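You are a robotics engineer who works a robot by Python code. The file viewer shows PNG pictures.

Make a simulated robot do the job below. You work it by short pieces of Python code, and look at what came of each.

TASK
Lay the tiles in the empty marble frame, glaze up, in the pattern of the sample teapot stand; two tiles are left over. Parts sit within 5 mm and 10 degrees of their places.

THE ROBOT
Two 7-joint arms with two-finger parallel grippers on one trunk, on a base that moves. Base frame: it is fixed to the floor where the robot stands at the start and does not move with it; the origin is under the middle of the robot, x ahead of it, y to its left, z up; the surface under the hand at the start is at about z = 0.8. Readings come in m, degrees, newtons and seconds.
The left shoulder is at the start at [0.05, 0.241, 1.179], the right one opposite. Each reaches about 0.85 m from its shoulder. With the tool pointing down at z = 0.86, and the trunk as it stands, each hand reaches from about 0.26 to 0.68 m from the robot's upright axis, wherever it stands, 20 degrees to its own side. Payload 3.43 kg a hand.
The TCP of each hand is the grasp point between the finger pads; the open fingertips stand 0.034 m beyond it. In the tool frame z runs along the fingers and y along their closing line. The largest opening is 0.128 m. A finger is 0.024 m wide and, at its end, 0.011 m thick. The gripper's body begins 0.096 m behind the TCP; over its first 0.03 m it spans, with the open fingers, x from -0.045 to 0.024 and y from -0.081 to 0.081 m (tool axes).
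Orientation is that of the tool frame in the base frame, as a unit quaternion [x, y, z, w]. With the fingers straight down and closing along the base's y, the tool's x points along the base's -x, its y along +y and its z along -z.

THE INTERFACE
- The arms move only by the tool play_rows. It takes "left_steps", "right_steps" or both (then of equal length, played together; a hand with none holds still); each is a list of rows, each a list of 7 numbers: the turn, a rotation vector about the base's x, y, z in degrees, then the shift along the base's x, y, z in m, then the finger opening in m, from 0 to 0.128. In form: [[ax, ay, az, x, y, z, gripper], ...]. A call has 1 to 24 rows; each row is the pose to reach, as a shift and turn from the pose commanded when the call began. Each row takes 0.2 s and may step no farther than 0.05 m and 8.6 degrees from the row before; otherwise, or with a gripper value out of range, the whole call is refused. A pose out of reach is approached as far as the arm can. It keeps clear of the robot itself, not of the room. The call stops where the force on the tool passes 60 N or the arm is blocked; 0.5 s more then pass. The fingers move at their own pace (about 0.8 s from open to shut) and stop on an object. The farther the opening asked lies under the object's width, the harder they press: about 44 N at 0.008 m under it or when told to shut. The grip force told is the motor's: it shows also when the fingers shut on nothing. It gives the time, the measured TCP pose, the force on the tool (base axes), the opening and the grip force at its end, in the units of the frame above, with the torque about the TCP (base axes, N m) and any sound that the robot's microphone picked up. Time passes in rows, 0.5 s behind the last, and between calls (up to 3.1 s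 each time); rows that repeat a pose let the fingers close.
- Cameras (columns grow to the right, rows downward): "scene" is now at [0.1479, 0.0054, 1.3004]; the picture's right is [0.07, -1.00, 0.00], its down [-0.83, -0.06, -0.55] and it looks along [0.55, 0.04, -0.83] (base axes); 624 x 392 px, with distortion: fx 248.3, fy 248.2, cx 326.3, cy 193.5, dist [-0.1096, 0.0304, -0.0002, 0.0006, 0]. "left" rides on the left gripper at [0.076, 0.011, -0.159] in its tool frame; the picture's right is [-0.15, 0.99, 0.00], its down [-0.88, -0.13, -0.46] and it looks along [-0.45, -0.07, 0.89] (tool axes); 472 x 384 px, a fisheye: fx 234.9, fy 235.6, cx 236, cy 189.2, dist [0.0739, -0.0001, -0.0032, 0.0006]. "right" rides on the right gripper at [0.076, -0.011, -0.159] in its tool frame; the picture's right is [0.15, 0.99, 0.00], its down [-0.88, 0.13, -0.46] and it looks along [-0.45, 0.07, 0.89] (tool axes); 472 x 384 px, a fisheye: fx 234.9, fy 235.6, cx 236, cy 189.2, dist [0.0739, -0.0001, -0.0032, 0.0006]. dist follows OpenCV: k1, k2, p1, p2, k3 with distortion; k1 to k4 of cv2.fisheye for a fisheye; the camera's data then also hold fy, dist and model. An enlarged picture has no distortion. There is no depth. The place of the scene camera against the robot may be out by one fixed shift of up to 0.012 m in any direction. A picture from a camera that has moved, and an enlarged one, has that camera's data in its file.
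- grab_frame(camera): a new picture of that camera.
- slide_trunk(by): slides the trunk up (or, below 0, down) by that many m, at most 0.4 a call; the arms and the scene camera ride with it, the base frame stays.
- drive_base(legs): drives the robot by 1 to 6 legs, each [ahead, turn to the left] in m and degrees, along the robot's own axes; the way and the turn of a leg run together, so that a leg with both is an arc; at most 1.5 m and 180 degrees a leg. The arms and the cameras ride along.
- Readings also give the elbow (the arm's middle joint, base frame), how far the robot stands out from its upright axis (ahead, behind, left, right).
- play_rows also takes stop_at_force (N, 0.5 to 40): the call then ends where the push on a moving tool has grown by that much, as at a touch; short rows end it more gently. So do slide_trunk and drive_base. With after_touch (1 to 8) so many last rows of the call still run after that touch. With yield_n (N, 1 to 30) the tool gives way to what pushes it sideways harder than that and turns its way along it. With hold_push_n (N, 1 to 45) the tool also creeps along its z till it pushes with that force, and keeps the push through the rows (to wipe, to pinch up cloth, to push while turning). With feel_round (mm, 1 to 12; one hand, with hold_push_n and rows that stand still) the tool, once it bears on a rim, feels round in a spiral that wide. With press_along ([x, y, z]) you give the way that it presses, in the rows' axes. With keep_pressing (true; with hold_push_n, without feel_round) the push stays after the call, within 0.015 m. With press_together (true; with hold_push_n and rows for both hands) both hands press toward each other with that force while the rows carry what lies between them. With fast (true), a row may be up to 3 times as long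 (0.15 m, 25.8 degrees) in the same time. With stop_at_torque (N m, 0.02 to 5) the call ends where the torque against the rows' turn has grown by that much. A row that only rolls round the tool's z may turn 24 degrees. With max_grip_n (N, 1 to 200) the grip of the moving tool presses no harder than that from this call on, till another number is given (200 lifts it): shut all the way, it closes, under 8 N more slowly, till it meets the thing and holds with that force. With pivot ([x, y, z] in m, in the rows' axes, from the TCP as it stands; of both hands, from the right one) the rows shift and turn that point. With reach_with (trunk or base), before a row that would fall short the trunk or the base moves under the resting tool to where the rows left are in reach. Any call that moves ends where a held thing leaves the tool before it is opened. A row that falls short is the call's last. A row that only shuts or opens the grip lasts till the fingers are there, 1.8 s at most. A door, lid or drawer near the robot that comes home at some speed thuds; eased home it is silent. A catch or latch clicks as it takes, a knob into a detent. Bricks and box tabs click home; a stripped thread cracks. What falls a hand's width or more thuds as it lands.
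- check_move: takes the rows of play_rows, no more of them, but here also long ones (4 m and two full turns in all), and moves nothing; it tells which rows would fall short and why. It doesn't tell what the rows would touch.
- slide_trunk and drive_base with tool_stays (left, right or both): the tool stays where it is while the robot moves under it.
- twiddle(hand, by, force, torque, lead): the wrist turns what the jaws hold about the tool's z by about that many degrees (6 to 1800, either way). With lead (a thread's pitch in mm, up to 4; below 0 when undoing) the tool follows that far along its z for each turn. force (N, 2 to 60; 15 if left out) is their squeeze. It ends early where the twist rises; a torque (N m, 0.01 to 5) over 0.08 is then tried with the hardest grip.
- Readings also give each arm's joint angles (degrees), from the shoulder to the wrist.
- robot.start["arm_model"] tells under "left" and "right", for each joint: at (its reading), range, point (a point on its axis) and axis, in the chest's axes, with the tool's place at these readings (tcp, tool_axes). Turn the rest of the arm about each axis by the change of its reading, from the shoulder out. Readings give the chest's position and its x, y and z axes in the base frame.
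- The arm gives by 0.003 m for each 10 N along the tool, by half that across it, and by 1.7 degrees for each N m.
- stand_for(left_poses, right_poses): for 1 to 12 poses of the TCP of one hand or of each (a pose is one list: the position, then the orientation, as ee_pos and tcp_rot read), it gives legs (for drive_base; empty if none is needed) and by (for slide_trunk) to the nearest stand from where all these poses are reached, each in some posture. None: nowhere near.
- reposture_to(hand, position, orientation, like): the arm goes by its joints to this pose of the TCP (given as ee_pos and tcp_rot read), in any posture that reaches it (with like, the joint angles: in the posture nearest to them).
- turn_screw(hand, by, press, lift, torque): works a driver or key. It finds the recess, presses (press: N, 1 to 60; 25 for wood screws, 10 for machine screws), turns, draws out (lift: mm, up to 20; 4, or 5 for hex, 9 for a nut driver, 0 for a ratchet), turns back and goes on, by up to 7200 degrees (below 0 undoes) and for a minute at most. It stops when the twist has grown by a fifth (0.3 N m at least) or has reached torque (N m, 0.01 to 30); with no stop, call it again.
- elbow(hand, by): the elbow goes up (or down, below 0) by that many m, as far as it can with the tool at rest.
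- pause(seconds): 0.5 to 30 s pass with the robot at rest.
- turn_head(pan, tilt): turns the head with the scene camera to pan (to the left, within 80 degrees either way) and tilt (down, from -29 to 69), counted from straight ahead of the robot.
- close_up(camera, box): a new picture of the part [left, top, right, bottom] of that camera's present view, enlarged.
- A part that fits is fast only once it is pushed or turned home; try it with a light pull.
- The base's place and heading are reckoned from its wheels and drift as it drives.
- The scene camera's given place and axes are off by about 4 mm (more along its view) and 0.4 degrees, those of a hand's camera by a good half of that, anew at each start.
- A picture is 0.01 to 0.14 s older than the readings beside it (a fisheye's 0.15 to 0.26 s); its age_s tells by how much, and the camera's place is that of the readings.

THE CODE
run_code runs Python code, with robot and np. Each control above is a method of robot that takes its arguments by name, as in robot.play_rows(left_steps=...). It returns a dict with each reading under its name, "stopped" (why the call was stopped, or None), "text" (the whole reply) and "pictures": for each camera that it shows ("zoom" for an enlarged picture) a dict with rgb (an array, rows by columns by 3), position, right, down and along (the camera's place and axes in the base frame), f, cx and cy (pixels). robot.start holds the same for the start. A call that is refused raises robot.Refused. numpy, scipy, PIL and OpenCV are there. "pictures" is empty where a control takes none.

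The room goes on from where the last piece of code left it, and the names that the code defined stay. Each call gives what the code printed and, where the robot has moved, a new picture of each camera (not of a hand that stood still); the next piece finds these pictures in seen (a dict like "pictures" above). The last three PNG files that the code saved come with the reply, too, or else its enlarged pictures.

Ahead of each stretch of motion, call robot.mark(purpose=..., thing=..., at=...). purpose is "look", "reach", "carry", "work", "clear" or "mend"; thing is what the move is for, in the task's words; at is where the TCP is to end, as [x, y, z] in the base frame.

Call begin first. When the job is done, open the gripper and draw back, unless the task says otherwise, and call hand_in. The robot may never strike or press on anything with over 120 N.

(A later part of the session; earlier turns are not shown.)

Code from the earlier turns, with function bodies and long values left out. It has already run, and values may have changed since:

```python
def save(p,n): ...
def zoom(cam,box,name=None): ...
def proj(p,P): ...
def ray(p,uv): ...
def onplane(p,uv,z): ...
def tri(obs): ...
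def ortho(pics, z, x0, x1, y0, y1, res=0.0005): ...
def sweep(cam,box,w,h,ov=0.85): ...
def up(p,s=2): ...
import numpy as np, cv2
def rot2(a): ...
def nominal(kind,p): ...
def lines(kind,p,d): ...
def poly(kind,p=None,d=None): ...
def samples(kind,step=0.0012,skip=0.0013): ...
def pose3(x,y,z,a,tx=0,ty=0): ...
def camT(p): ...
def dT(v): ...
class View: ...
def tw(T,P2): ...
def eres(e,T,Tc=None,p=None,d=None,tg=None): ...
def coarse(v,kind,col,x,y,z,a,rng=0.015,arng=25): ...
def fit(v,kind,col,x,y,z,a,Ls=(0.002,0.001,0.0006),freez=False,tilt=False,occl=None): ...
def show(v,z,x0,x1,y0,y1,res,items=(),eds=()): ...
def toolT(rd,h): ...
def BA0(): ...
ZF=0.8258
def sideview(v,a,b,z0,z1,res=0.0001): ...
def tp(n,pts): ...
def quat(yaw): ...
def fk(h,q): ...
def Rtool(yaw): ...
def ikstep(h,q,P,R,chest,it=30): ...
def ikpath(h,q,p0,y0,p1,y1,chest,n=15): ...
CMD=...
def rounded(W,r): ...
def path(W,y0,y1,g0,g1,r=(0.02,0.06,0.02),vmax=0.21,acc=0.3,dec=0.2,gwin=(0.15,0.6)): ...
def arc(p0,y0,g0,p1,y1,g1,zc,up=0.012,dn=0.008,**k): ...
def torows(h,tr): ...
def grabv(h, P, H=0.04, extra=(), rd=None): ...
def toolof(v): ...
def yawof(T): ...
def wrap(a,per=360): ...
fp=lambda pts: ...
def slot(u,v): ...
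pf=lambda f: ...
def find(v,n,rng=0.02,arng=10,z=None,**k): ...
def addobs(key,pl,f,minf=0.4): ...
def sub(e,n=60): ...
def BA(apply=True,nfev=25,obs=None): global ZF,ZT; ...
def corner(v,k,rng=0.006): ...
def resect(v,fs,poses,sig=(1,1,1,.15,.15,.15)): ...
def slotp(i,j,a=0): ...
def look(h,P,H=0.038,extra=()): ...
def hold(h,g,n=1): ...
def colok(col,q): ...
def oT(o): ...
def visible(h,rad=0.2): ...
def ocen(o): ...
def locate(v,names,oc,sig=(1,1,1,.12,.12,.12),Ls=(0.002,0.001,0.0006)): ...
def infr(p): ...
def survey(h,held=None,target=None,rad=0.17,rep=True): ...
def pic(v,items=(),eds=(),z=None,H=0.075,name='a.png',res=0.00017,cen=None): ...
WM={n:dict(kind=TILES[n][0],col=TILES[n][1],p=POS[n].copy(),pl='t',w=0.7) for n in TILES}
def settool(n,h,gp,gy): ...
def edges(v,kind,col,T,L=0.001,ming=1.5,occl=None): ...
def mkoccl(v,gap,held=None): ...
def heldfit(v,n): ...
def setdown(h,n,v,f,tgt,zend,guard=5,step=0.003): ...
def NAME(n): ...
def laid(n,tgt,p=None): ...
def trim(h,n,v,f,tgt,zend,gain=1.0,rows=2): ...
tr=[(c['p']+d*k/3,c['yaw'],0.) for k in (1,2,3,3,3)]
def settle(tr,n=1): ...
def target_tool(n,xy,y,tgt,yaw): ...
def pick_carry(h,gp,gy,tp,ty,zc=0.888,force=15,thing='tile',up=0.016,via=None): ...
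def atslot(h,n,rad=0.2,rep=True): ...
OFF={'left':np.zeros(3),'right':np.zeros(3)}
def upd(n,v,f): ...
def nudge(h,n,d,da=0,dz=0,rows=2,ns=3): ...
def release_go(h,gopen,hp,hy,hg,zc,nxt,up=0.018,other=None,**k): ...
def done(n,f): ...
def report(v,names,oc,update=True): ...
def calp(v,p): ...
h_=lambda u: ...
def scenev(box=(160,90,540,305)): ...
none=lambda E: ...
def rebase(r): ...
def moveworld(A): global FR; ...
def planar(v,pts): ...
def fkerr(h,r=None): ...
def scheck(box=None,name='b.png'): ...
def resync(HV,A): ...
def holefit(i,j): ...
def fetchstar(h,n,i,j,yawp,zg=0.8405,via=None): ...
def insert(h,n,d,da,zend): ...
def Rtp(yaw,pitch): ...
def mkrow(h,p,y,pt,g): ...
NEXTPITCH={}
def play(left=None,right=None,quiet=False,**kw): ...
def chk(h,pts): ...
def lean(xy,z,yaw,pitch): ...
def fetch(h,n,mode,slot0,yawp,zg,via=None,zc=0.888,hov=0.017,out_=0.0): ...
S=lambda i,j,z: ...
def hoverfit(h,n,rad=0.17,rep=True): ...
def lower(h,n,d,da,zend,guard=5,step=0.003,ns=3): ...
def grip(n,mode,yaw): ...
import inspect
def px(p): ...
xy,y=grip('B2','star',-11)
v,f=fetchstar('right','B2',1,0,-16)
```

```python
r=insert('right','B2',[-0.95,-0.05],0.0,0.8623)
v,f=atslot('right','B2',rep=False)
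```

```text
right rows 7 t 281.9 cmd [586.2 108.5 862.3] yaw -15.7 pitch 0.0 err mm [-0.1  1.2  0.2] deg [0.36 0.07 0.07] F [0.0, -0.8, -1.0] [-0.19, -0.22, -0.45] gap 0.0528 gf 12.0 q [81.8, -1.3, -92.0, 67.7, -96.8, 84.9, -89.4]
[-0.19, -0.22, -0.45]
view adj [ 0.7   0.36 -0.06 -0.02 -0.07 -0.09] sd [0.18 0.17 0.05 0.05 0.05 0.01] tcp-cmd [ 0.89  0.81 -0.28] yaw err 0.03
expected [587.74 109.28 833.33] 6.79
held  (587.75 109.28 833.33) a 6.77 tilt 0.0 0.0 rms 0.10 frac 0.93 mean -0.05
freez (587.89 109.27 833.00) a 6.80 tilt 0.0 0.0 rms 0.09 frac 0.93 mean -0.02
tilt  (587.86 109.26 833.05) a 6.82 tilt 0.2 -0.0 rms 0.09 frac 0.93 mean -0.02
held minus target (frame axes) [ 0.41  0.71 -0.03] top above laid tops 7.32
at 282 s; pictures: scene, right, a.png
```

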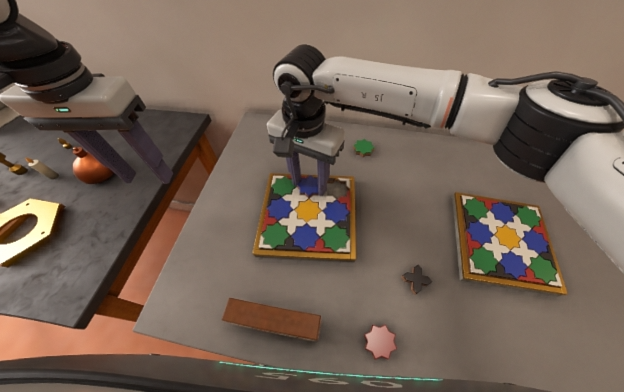

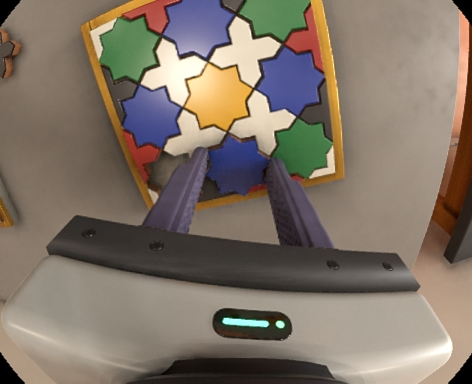

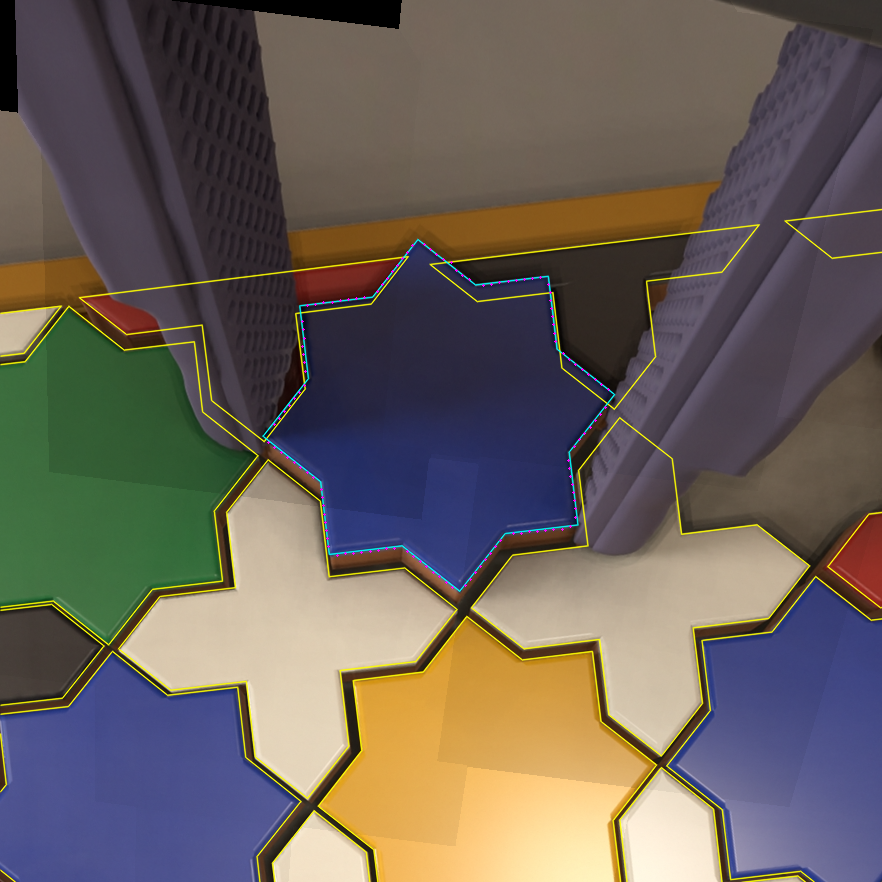

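```python
done('B2',f)
for yw in(-21,24):
    xy,y=grip('G1','star',yw)
    for pt in(0.,3.,4.,5.):
        pts=[(np.array(lean(xy,z,y,pt)),y,pt) for z in(0.892,0.864,0.841)]
        print(round(y,1),pt,chk('right',pts))
print(lean(xy,0.864,y,4.))
for yw in (-15.8,29.2):
    xy2=slotp(1,-1)[:2]; print(yw,chk('right',[(np.array(lean(xy2,z,yw,4.)),yw,4.) for z in(0.892,0.872,0.862)]))
```

```text
-20.7 0.0 right hand would fall short: row 3 (row 3: the arm is stretched; short by 0.023 m and 0.0 degrees; the last pose is in reach with the trunk moved by -0.05 m; with reach_with the robot looks for a place from which the rows are in reach)
-20.7 3.0 every row is in reach
-20.7 4.0 every row is in reach
-20.7 5.0 every row is in reach
24.3 0.0 right hand would fall short: row 2, 3 (row 2: joint 7 at its end (1 is at the shoulder); short by 0.01 m and 0.0 degrees; the last pose is in reach with the trunk moved by -0.05 m; with reach_with the robot looks for a place from which the rows are in reach)
24.3 3.0 every row is in reach
24.3 4.0 every row is in reach
24.3 5.0 every row is in reach
[ 0.7491 -0.0036  0.8639]
-15.8 every row is in reach
29.2 every row is in reach
at 282 s; pictures: scene
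```

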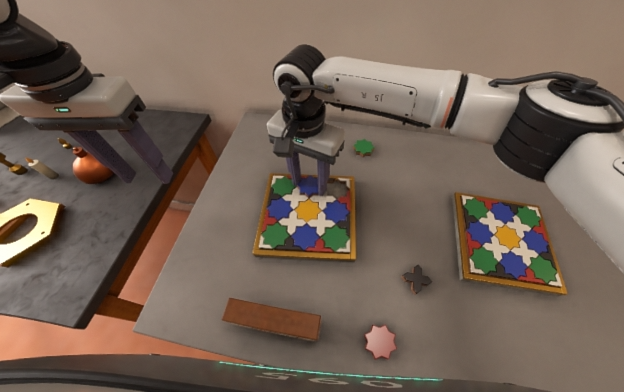

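```python
import dis
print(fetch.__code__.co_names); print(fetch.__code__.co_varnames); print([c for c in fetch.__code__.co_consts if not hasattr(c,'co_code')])
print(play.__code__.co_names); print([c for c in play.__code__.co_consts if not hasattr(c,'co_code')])
import io,contextlib
s_=io.StringIO()
with contextlib.redirect_stdout(s_): dis.dis(fetch)
import re
out=[];
for l in s_.getvalue().splitlines():
    m=re.search(r'\((.*)\)\s*$',l); ln=re.match(r'\s*(\d+)\s+(L\d+:)?\s+[A-Z]',l)
    if ln: out.append('\n'+ln.group(1)+':')
    if m: out.append(m.group(1))
print(' '.join(out)[:5000])
```

```text
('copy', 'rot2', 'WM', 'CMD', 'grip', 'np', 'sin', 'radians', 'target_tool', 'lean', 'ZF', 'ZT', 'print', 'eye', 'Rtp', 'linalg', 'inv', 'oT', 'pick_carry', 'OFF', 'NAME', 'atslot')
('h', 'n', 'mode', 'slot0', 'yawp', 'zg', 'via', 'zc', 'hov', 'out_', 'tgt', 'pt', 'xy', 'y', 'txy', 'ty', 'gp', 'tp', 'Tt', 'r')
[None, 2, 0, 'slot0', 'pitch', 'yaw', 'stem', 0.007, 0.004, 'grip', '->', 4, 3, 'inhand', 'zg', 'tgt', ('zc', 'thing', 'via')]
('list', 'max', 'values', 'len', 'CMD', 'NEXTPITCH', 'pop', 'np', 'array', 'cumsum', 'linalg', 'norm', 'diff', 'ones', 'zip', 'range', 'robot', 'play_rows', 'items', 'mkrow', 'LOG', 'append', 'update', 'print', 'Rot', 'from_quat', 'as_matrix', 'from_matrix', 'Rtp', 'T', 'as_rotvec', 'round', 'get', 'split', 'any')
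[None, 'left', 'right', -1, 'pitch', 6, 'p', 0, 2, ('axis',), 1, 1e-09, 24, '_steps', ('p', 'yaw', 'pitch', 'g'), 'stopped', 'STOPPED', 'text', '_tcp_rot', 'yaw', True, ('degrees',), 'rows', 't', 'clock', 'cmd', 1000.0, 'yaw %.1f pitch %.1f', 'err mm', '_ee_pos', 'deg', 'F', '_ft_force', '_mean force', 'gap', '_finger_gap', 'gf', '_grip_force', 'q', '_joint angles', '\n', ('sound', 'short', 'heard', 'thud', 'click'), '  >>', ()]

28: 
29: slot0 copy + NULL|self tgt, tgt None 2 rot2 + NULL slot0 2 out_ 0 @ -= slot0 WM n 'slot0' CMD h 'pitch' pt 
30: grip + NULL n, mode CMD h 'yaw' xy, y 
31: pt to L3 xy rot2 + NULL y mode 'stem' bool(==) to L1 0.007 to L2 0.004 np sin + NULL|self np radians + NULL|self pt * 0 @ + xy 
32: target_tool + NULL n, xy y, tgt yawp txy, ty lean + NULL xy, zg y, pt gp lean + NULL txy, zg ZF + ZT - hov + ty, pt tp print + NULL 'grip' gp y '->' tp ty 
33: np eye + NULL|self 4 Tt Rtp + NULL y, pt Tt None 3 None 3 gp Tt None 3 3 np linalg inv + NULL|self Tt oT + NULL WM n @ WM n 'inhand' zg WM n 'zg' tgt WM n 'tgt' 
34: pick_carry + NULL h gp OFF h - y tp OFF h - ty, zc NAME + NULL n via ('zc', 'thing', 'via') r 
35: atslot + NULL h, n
at 282 s; pictures: none, as the robot has not moved
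```

```python
h='right'; xy,y=grip('G1','star',-21); hp=np.array(lean(xy,0.8648,y,4.))-np.array([*OFF[h][:2],0])
c=CMD[h]; p=c['p'].copy()
robot.mark(purpose='clear',thing='laid tile',at=[float(p[0]),float(p[1]),float(p[2]+0.008)])
r=play(right=hold(h,0.061,1),quiet=True); print('opened',r['right_finger_gap'],r['clock'])
robot.mark(purpose='reach',thing=NAME('G1'),at=list(map(float,hp)))
NEXTPITCH['right']=4.
r=play(right=settle(arc(p,c['yaw'],0.061,hp,y,0.068,0.884,up=0.008,dec=0.13,vmax=0.19)))
v,f=hoverfit('right','G1',rad=0.2)
vs=scheck()
```

```text
opened 0.061 282.5
right rows 12 t 285.1 cmd [748.7  -1.7 864.7] yaw -20.7 pitch 4.0 err mm [-0.3 -0.4  2. ] deg [ 0.04  0.03 -0.04] F [-0.7, -0.7, 0.3] None gap 0.0676 gf 0.1 q [83.3, -2.4, -91.2, 31.1, -96.1, 81.7, -119.7]
view adj [ 0.73  0.13  0.89 -0.   -0.05 -0.02] sd [0.4  0.39 0.21 0.11 0.1  0.05] tcp-cmd [1.1  0.07 1.04] yaw err -0.02
G1 (751.24 -2.56 811.81) a 1.68 tilt 0.0 0.0 rms 0.07 frac 1.00 mean -0.06 was [751.2193  -2.5834   1.7871]
scene adj [-0.53 -0.03 -0.63  0.02 -0.06 -0.03]
   B1 d [-0.05  0.03  0.1 ] frac 0.83 rms 0.07 off slot [ 0.97  0.32 -0.14] 
   B2 d [0.11 0.05 0.04] frac 0.75 rms 0.08 off slot [0.59 1.05 0.09] 
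   B3 d [ 0.06 -0.12  0.07] frac 0.98 rms 0.11 off slot [-0.34 -0.24  0.17] 
   B4 d [-0.16  0.11  0.03] frac 0.86 rms 0.07 off slot [-1.06 -0.58 -1.07] 
   G2 d [-0.01  0.02  0.12] frac 0.80 rms 0.10 off slot [0.11 0.68 0.1 ] 
   G3 d [-0.19  0.27 -0.08] frac 0.98 rms 0.05 off slot [-0.96 -0.8  -0.12] 
   G4 d [-0.04 -0.05  0.01] frac 0.95 rms 0.11 off slot [-0.55  0.48 -0.13] 
   Y d [-0.01 -0.11 -0.03] frac 0.76 rms 0.11 off slot [-0.19 -0.59  0.19] 
   W1 d [-0.03 -0.11 -0.03] frac 0.75 rms 0.13 off slot [ 0.3  -0.39  0.3 ] 
   W2 d [-0.35 -0.03  0.1 ] frac 0.75 rms 0.12 off slot [-0.12  0.12  0.02] 
   W3 d [-0.01 -0.03 -0.03] frac 0.86 rms 0.11 off slot [ 0.09 -0.73 -0.18] 
   W4 d [-0.04 -0.09 -0.07] frac 0.92 rms 0.13 off slot [ 0.39 -0.25 -0.28] 
   R1 d [-0.13 -0.06 -0.17] frac 0.80 rms 0.08 off slot [ 0.05 -1.33  0.18] 
   R2 d [ 0.03 -0.53 -0.16] frac 0.60 rms 0.05 off slot [1.29 0.02 0.22] 
   R3 d [ 0.1  -0.07 -0.17] frac 1.00 rms 0.09 off slot [-1.15 -0.03 -0.63] 
   R4 d [ 0.45  0.05 -0.07] frac 0.72 rms 0.13 off slot [ 0.89 -0.03 -0.06] 
   K1 d [0.52 0.03 0.1 ] frac 0.70 rms 0.08 off slot [ 1.67  0.42 -0.1 ] 
   K2 d [ 0.   -0.12 -0.03] frac 0.57 rms 0.07 off slot [-0.19  0.54  0.11] 
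   K3 d [ 0.59 -0.46 -0.12] frac 0.69 rms 0.10 off slot [ 1.61 -0.55 -0.11] 
   K4 d [-0.19  0.01  0.12] frac 0.82 rms 0.11 off slot [-0.87 -0.09  0.06] (weak)
at 285 s; pictures: scene, right, h.png, b.png
```

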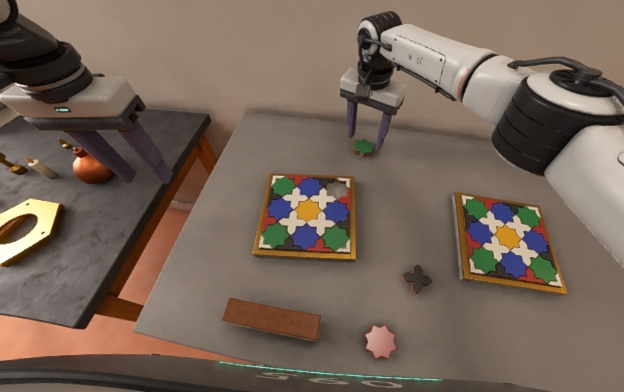

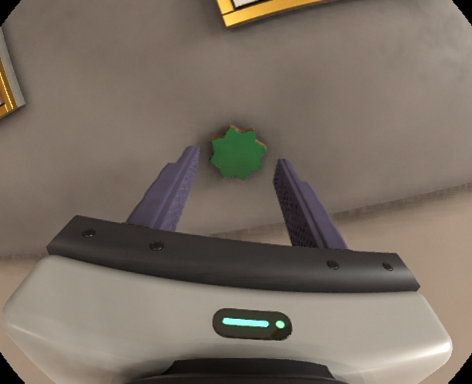

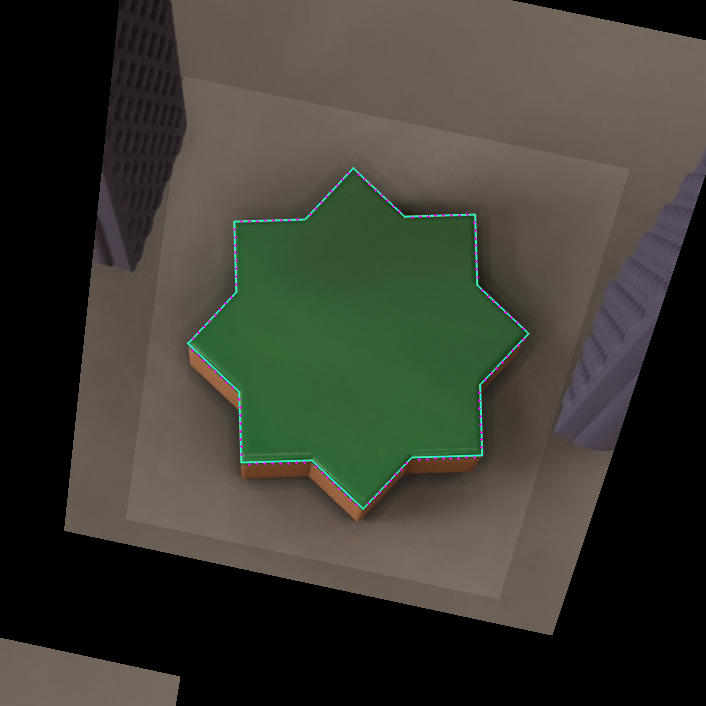

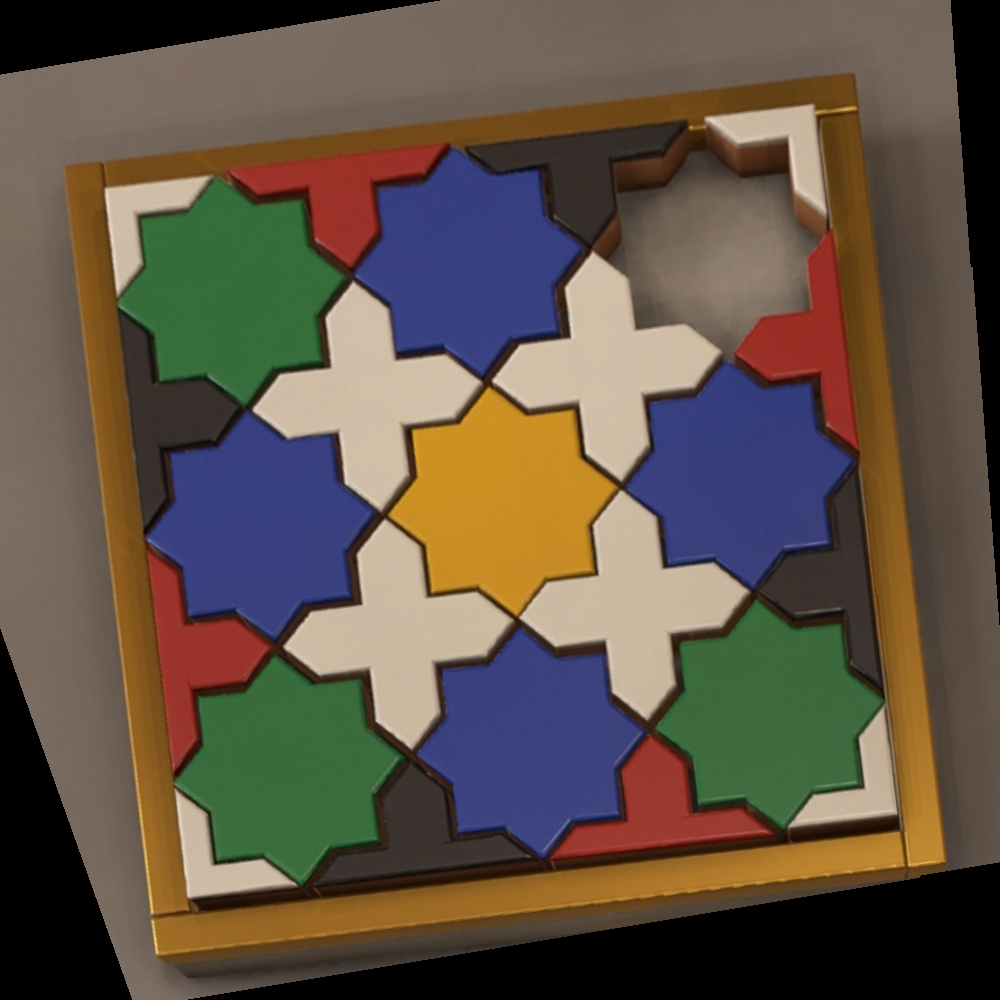

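```python
v,f=fetchstar('right','G1',1,-1,-16,zg=0.8406); upd('G1',v,f)
```

```text
hole 1 -1 best offset [ 0.15 -0.25  0.13] min clearance 1.17 4
grip [ 0.7493 -0.0018  0.8405] -20.822069442383125 -> [0.5926 0.049  0.8715] -15.672762254533001
right rows 5 t 287.8 cmd [749.   -1.8 840. ] yaw -20.8 pitch 4.0 err mm [ 0.7 -0.2 -0.6] deg [0.04 0.03 0.18] F [0.0, 0.8, -0.7] None gap 0.053 gf 13.1 q [80.8, -4.0, -91.8, 27.7, -96.7, 79.1, -121.2]
right rows 14 t 290.7 cmd [592.3  49.  871. ] yaw -15.7 pitch 4.0 err mm [1.5 0.3 2.1] deg [ 0.14  0.28 -0.31] F [-0.5, -0.4, -1.5] [0.53, 0.01, -0.59] gap 0.053 gf 12.9 q [83.9, 9.7, -93.6, 81.5, -98.9, 84.9, -86.0]
view adj [ 1.39 -0.08 -0.47  0.11 -0.15 -0.1 ] sd [0.16 0.17 0.07 0.04 0.04 0.01] tcp-cmd [ 1.83 -0.49 -0.25] yaw err -0.24
   B1 d [-0.01  0.02  0.04] frac 0.99 rms 0.07 off slot [ 1.    0.31 -0.2 ] 
   B2 d [ 0.05 -0.04 -0.02] frac 0.90 rms 0.11 off slot [0.51 0.97 0.02] 
   B3 d [ 0.02 -0.02 -0.01] frac 1.00 rms 0.06 off slot [-0.36 -0.13  0.09] 
   B4 d [0.03 0.11 0.01] frac 0.63 rms 0.03 off slot [-0.86 -0.61 -1.09] 
   G2 d [0.   0.06 0.17] frac 0.91 rms 0.13 off slot [0.13 0.71 0.15] 
   G3 d [ 0.02  0.34 -0.12] frac 0.80 rms 0.11 off slot [-0.75 -0.75 -0.16] 
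   G4 d [-0.06 -0.03 -0.05] frac 0.59 rms 0.07 off slot [-0.56  0.51 -0.19] 
   Y d [ 0.03 -0.06  0.02] frac 1.00 rms 0.06 off slot [-0.14 -0.54  0.25] 
   W1 d [ 0.06 -0.02 -0.04] frac 1.00 rms 0.09 off slot [ 0.4  -0.32  0.29] 
   W2 d [-0.32 -0.09  0.08] frac 0.91 rms 0.15 off slot [-0.09  0.05 -0.01] 
   W3 d [ 0.05 -0.06  0.  ] frac 0.96 rms 0.12 off slot [ 0.14 -0.77 -0.15] 
   W4 d [-0.01 -0.05 -0.07] frac 1.00 rms 0.05 off slot [ 0.43 -0.22 -0.28] 
   R1 d [ 0.07  0.19 -0.13] frac 0.73 rms 0.11 off slot [ 0.28 -1.1   0.22] 
   R2 d [-0.01  0.   -0.21] frac 0.72 rms 0.09 off slot [1.31 0.55 0.16] 
   R4 d [-0.01 -0.08 -0.01] frac 0.83 rms 0.14 off slot [ 0.41 -0.11  0.  ] 
   K1 d [ 0.73  0.1  -0.13] frac 0.63 rms 0.11 off slot [ 1.89  0.46 -0.33] (weak)
   K3 d [ 0.23 -0.51  0.16] frac 0.61 rms 0.11 off slot [ 1.25 -0.56  0.17] (weak)
   c0 d [-0.22  0.02 -0.24] frac 0.65 rms 0.05 
   c2 d [ 0.02 -0.03  0.14] frac 0.57 rms 0.04 
expected [595.96  48.08 842.05] 6.6
held  (596.39 47.99 842.05) a 6.49 tilt 0.0 0.0 rms 0.13 frac 0.97 mean 0.10
freez (595.98 48.07 843.03) a 6.54 tilt 0.0 0.0 rms 0.08 frac 0.96 mean -0.01
tilt  (596.03 48.06 842.89) a 6.56 tilt 0.1 -0.2 rms 0.07 frac 0.95 mean -0.01
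held minus target (frame axes) [ 1.75 -0.68 -0.34] top above laid tops 16.04
at 291 s; pictures: scene, right, a.png
```

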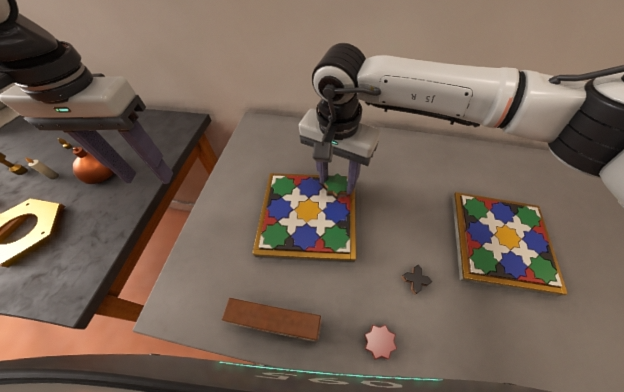

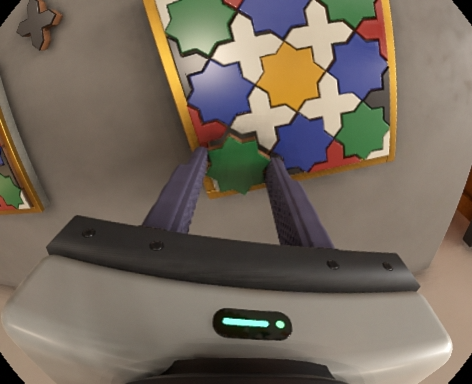

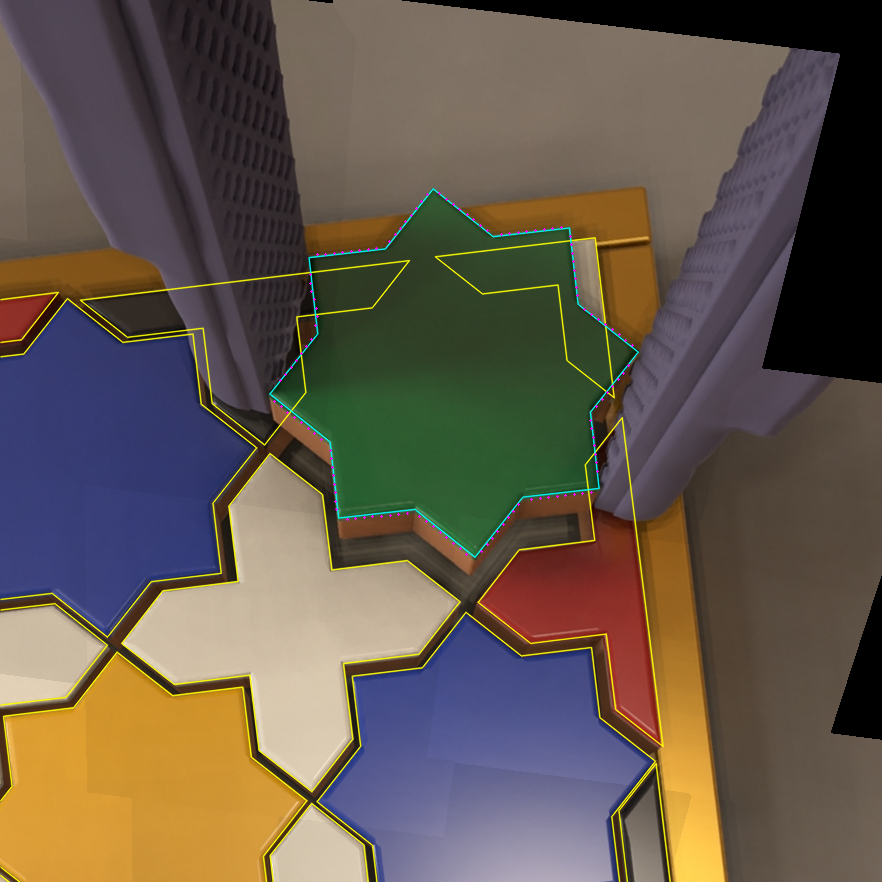

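```python
WM['G1']['inhand']=np.linalg.inv(toolof(v))@heldfit(v,'G1')[1]['T']
r=insert('right','G1',[-0.9,0.0],0.2,0.8632)
v,f=atslot('right','G1',rep=False)
```

```text
expected [596.39  47.99 842.05] 6.49
held  (596.39 47.99 842.05) a 6.48 tilt 0.0 0.0 rms 0.13 frac 0.96 mean 0.09
freez (595.98 48.07 843.03) a 6.54 tilt 0.0 0.0 rms 0.08 frac 0.96 mean -0.01
tilt  (596.03 48.06 842.89) a 6.56 tilt 0.1 -0.2 rms 0.07 frac 0.95 mean -0.01
right rows 6 t 292.1 cmd [591.4  49.  863.2] yaw -15.5 pitch 4.0 err mm [0.5 0.2 2.3] deg [ 0.06 -0.17  0.06] F [0.1, -0.4, 0.2] [0.24, 0.69, -0.75] gap 0.053 gf 12.7 q [83.4, 9.9, -94.2, 82.3, -99.9, 84.0, -85.8]
[0.24, 0.69, -0.75]
view adj [ 0.69 -0.57  0.3   0.1  -0.11 -0.01] sd [0.14 0.13 0.06 0.03 0.04 0.01] tcp-cmd [ 0.94 -0.64  0.93] yaw err 0.06
expected [594.44  47.93 836.41] 7.06
held  (594.45 47.94 836.41) a 7.02 tilt 0.0 0.0 rms 0.10 frac 0.97 mean 0.04
freez (594.30 47.96 836.77) a 7.01 tilt 0.0 0.0 rms 0.09 frac 0.97 mean -0.01
tilt  (594.49 47.92 836.26) a 7.03 tilt 0.1 -0.7 rms 0.08 frac 0.96 mean -0.00
held minus target (frame axes) [-0.18 -0.5   0.2 ] top above laid tops 10.39
at 292 s; pictures: scene, right, a.png
```

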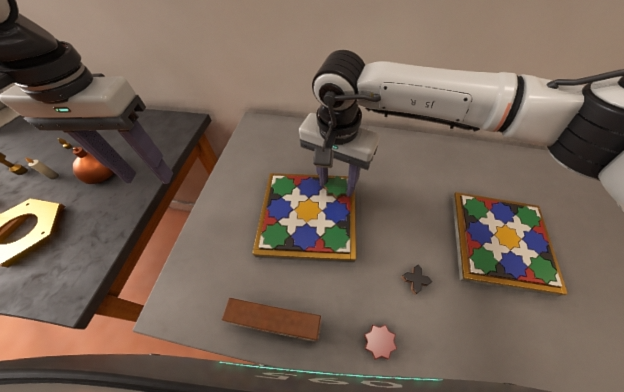

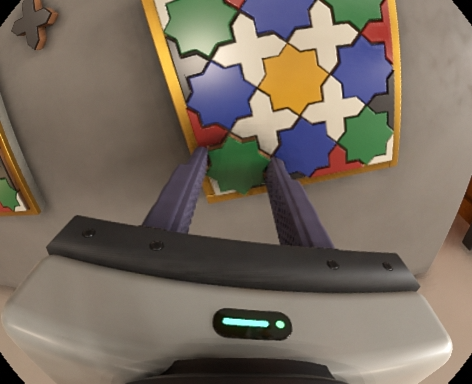

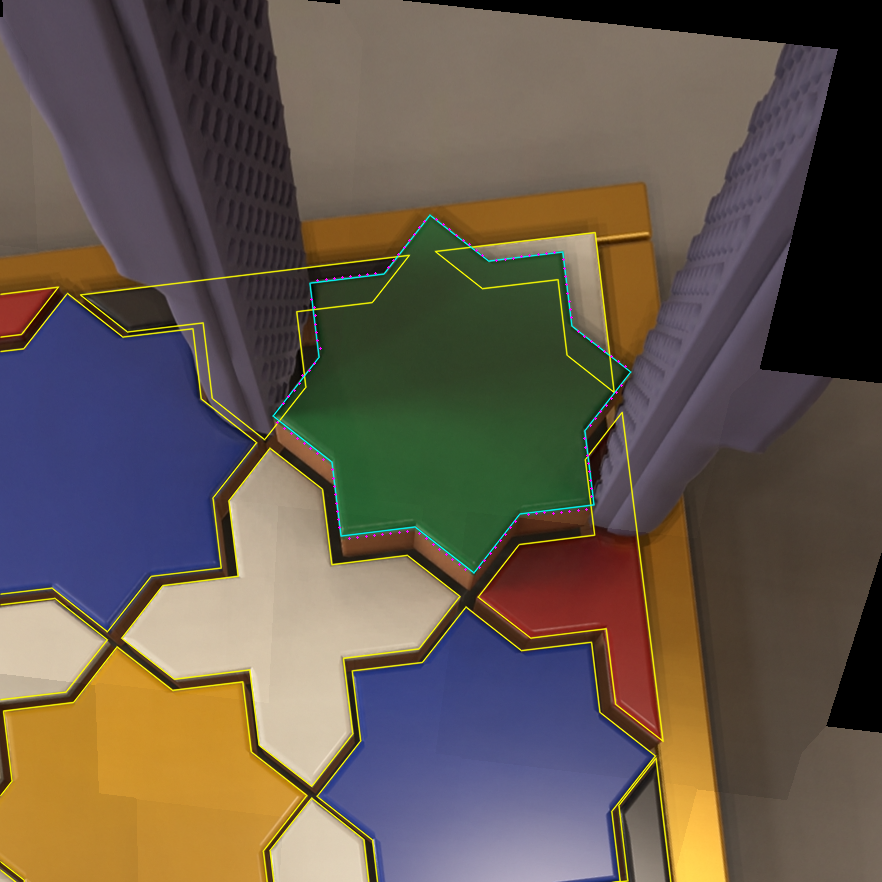

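```python
r=insert('right','G1',[0.0,0.2],0.0,0.8617)
v,f=atslot('right','G1',rep=False)
```

```text
right rows 3 t 292.9 cmd [591.4  49.2 861.7] yaw -15.5 pitch 4.0 err mm [-0.6 -0.5  2. ] deg [ 0.06 -0.17  0.06] F [-0.1, 0.4, -0.7] [0.1, 0.02, -0.32] gap 0.053 gf 12.6 q [83.2, 9.8, -94.3, 82.4, -100.0, 83.9, -85.6]
[0.1, 0.02, -0.32]
view adj [-0.27 -1.41  0.45  0.21 -0.22 -0.02] sd [0.14 0.13 0.06 0.03 0.04 0.01] tcp-cmd [-0.   -1.03  1.21] yaw err 0.07
expected [593.5   47.75 835.19] 7.06
held  (593.60 47.79 835.19) a 7.04 tilt 0.0 0.0 rms 0.10 frac 0.96 mean 0.01
freez (593.48 47.81 835.45) a 7.05 tilt 0.0 0.0 rms 0.10 frac 0.97 mean -0.02
tilt  (593.66 47.77 834.99) a 7.07 tilt 0.1 -0.6 rms 0.08 frac 0.94 mean -0.01
held minus target (frame axes) [-1.05 -0.55  0.21] top above laid tops 9.17
at 293 s; pictures: scene, a.png
```

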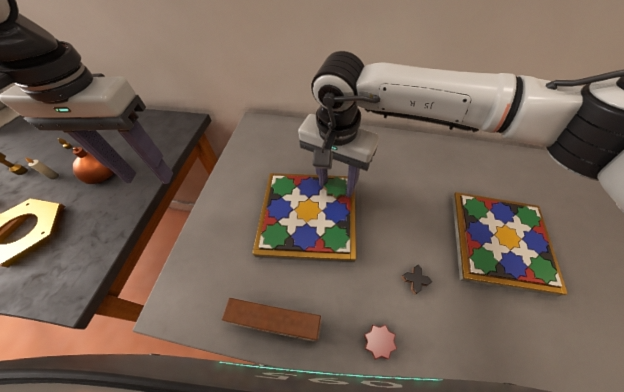

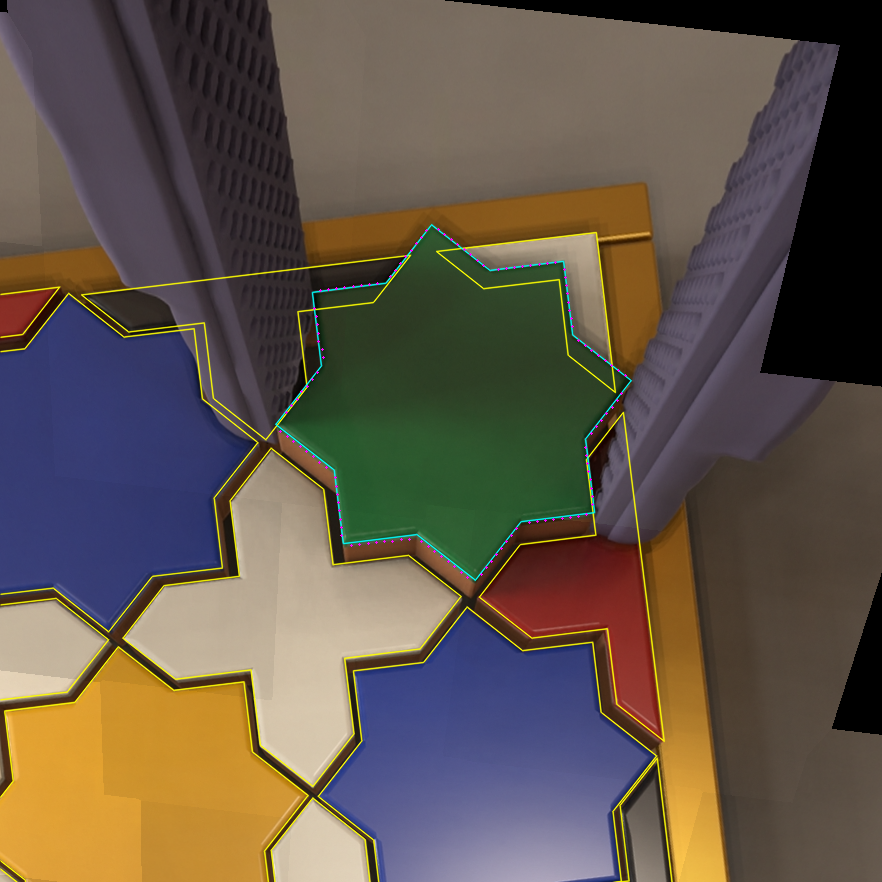

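```python
done('G1',f)
h='right'; c=CMD[h]; p=c['p'].copy(); end=np.array([0.53,-0.11,0.98])
robot.mark(purpose='clear',thing='laid tile',at=list(map(float,end)))
r=play(right=hold(h,0.061,1),quiet=True); print('opened',r['right_finger_gap'],r['clock'])
tr=path([p,p+[0,0,0.04],end],c['yaw'],c['yaw'],0.061,0.075,r=(0.03,),vmax=0.19,dec=0.2)
print([np.round(t[0],3) for t in tr])
r=play(right=settle(tr,1))
vs=scheck()
```

```text
opened 0.0612 293.5
Traceback (most recent call last):
  File "code124", line 5, in <module>
    tr=path([p,p+[0,0,0.04],end],c['yaw'],c['yaw'],0.061,0.075,r=(0.03,),vmax=0.19,dec=0.2)
IndexError: tuple index out of range
at 294 s; pictures: scene, right
```

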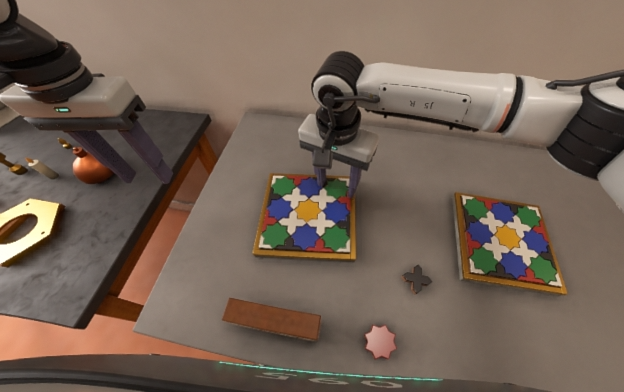

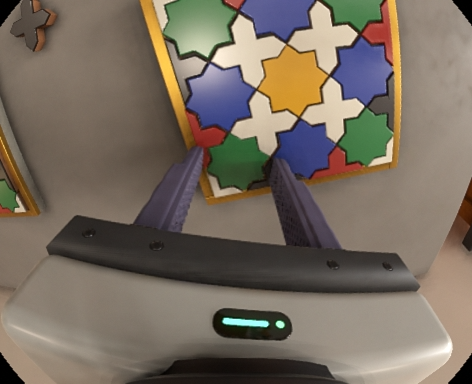

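```python
v=survey('right',rad=0.2,rep=False)
report(v,[m for m in v.names if WM[m]['pl']=='f'],v.oc,update=False)
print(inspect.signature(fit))
o=WM['G1']; ff=fit(v,'star','green',o['p'][0],o['p'][1],ZF,o['p'][2],occl=v.oc); print(pf(ff))
pic(v,[('star',ff['T'])],[ff['e']])
tr=path([p,p+[0,0,0.04],end],c['yaw'],c['yaw'],0.061,0.075,r=(0.03,0.03,0.03),vmax=0.19,dec=0.2)
print([np.round(t[0],3).tolist() for t in tr])
```

```text
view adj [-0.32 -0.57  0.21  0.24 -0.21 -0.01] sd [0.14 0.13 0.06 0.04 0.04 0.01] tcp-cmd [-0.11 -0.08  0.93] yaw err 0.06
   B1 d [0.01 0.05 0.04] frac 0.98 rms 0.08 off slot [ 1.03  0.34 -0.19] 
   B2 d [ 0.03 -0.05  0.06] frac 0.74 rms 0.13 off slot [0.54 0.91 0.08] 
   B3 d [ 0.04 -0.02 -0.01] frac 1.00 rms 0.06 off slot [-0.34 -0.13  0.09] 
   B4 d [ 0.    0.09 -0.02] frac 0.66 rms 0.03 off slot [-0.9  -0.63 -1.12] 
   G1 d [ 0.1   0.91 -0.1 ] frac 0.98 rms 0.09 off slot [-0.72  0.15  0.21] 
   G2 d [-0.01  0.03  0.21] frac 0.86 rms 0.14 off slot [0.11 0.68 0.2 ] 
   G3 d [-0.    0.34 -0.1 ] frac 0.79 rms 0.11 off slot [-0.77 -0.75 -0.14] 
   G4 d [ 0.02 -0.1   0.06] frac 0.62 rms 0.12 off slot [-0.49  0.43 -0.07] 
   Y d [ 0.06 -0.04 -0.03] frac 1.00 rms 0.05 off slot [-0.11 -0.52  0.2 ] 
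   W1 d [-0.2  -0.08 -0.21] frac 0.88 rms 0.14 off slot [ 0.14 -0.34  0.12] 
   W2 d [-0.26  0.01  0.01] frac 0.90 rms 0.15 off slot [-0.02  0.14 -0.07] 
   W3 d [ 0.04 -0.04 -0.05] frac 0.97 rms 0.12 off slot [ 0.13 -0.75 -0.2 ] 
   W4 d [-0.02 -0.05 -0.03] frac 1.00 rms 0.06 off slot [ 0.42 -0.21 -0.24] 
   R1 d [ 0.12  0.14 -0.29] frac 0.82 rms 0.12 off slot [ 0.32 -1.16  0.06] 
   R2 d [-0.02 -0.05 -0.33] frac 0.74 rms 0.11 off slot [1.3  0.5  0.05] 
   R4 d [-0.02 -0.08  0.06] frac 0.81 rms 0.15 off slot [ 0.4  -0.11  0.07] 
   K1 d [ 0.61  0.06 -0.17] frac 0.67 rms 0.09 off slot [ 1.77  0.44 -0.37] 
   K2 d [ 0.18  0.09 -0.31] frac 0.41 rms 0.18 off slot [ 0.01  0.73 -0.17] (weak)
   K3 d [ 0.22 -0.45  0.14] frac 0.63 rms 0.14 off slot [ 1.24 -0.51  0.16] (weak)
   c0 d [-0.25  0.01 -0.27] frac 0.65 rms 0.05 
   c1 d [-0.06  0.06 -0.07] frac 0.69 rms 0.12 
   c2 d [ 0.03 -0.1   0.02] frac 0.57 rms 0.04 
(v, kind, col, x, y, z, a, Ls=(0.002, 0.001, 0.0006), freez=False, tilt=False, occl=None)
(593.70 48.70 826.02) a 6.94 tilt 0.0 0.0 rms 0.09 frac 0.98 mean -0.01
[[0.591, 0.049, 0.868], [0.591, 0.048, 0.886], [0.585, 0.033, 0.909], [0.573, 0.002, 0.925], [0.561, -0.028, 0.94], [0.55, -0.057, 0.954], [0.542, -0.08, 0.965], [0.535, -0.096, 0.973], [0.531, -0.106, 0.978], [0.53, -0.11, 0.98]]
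at 294 s; pictures: a.png
```

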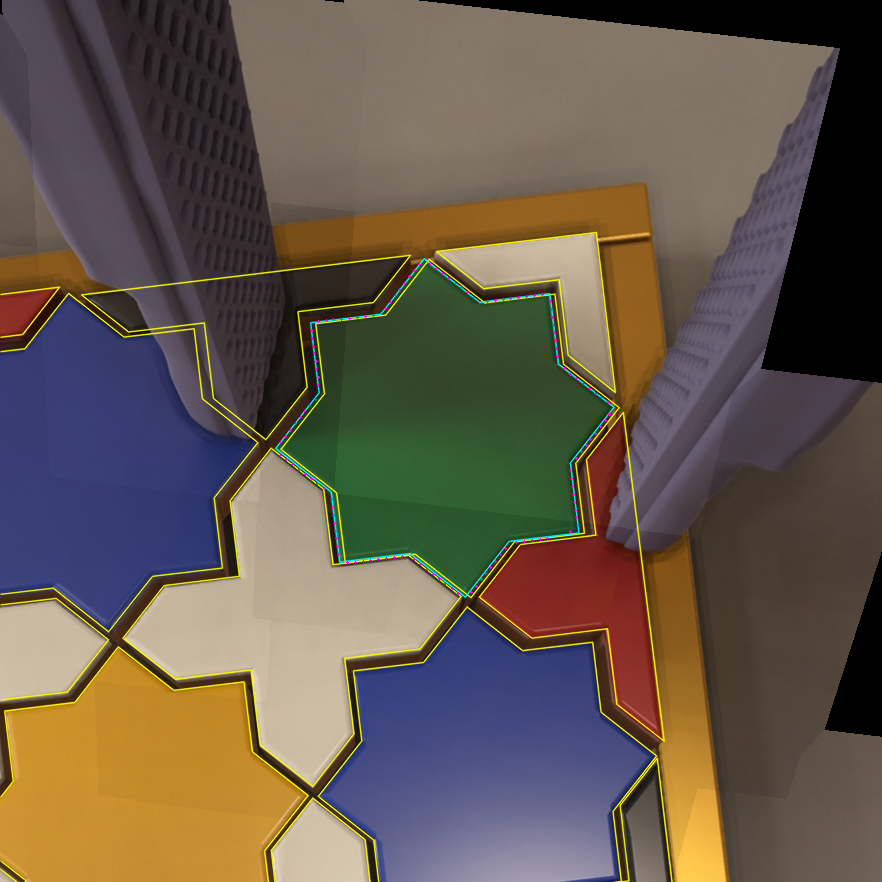

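```python
WM['G1']['p']=np.array([ff['x'],ff['y'],ff['a']])
robot.mark(purpose='clear',thing='laid tile',at=list(map(float,end)))
r=play(right=settle(tr,1))
vs=scheck()
```

```text
right rows 11 t 295.8 cmd [ 530. -110.  980.] yaw -15.5 pitch 4.0 err mm [ 0.  -0.5  0.9] deg [0.1  0.17 0.06] F [-0.2, 0.4, -0.3] None gap 0.0751 gf 0.1 q [93.5, 41.7, -85.3, 117.0, -88.2, 95.4, -83.8]
scene adj [-0.47 -0.2  -0.72  0.04 -0.05 -0.02]
   B1 d [-0.05  0.04  0.07] frac 0.84 rms 0.07 off slot [ 0.96  0.33 -0.17] 
   B2 d [0.05 0.08 0.06] frac 0.76 rms 0.09 off slot [0.57 1.04 0.08] 
   B3 d [ 0.05 -0.13  0.09] frac 0.95 rms 0.10 off slot [-0.35 -0.25  0.19] 
   B4 d [-0.17  0.1   0.03] frac 0.87 rms 0.07 off slot [-1.07 -0.6  -1.08] 
   G1 d [-0.41 -0.09  0.07] frac 0.71 rms 0.12 off slot [-1.15  0.11  0.28] 
   G2 d [-0.02  0.02  0.14] frac 0.81 rms 0.11 off slot [0.11 0.67 0.12] 
   G3 d [-0.19  0.25 -0.04] frac 0.96 rms 0.06 off slot [-0.97 -0.81 -0.08] 
   G4 d [-0.03 -0.05  0.  ] frac 0.96 rms 0.11 off slot [-0.54  0.49 -0.13] 
   Y d [-0.02 -0.13 -0.05] frac 0.75 rms 0.11 off slot [-0.2  -0.6   0.18] 
   W1 d [-0.3  -0.13 -0.29] frac 0.71 rms 0.13 off slot [ 0.03 -0.39  0.04] 
   W2 d [-0.35 -0.04  0.1 ] frac 0.75 rms 0.12 off slot [-0.12  0.11  0.01] 
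   W3 d [-0.   -0.04 -0.03] frac 0.88 rms 0.12 off slot [ 0.09 -0.74 -0.18] 
   W4 d [-0.05 -0.11 -0.08] frac 0.94 rms 0.13 off slot [ 0.39 -0.27 -0.28] 
   R1 d [ 0.37 -0.01 -0.18] frac 0.95 rms 0.11 off slot [ 0.55 -1.34  0.17] 
   R2 d [ 0.02 -0.53 -0.17] frac 0.60 rms 0.06 off slot [1.29 0.02 0.21] 
   R3 d [ 0.1  -0.08 -0.21] frac 1.00 rms 0.09 off slot [-1.16 -0.04 -0.66] 
   R4 d [ 0.14  0.01 -0.04] frac 0.74 rms 0.13 off slot [ 0.58 -0.04 -0.03] 
   K1 d [0.51 0.03 0.06] frac 0.70 rms 0.08 off slot [ 1.66  0.42 -0.14] 
   K2 d [-0.02 -0.13 -0.05] frac 0.56 rms 0.06 off slot [-0.21  0.53  0.09] 
   K3 d [ 0.54 -0.45 -0.11] frac 0.68 rms 0.10 off slot [ 1.57 -0.54 -0.1 ] 
   K4 d [-0.2   0.04  0.14] frac 0.83 rms 0.12 off slot [-0.88 -0.06  0.07] (weak)
at 296 s; pictures: scene, right, b.png
```

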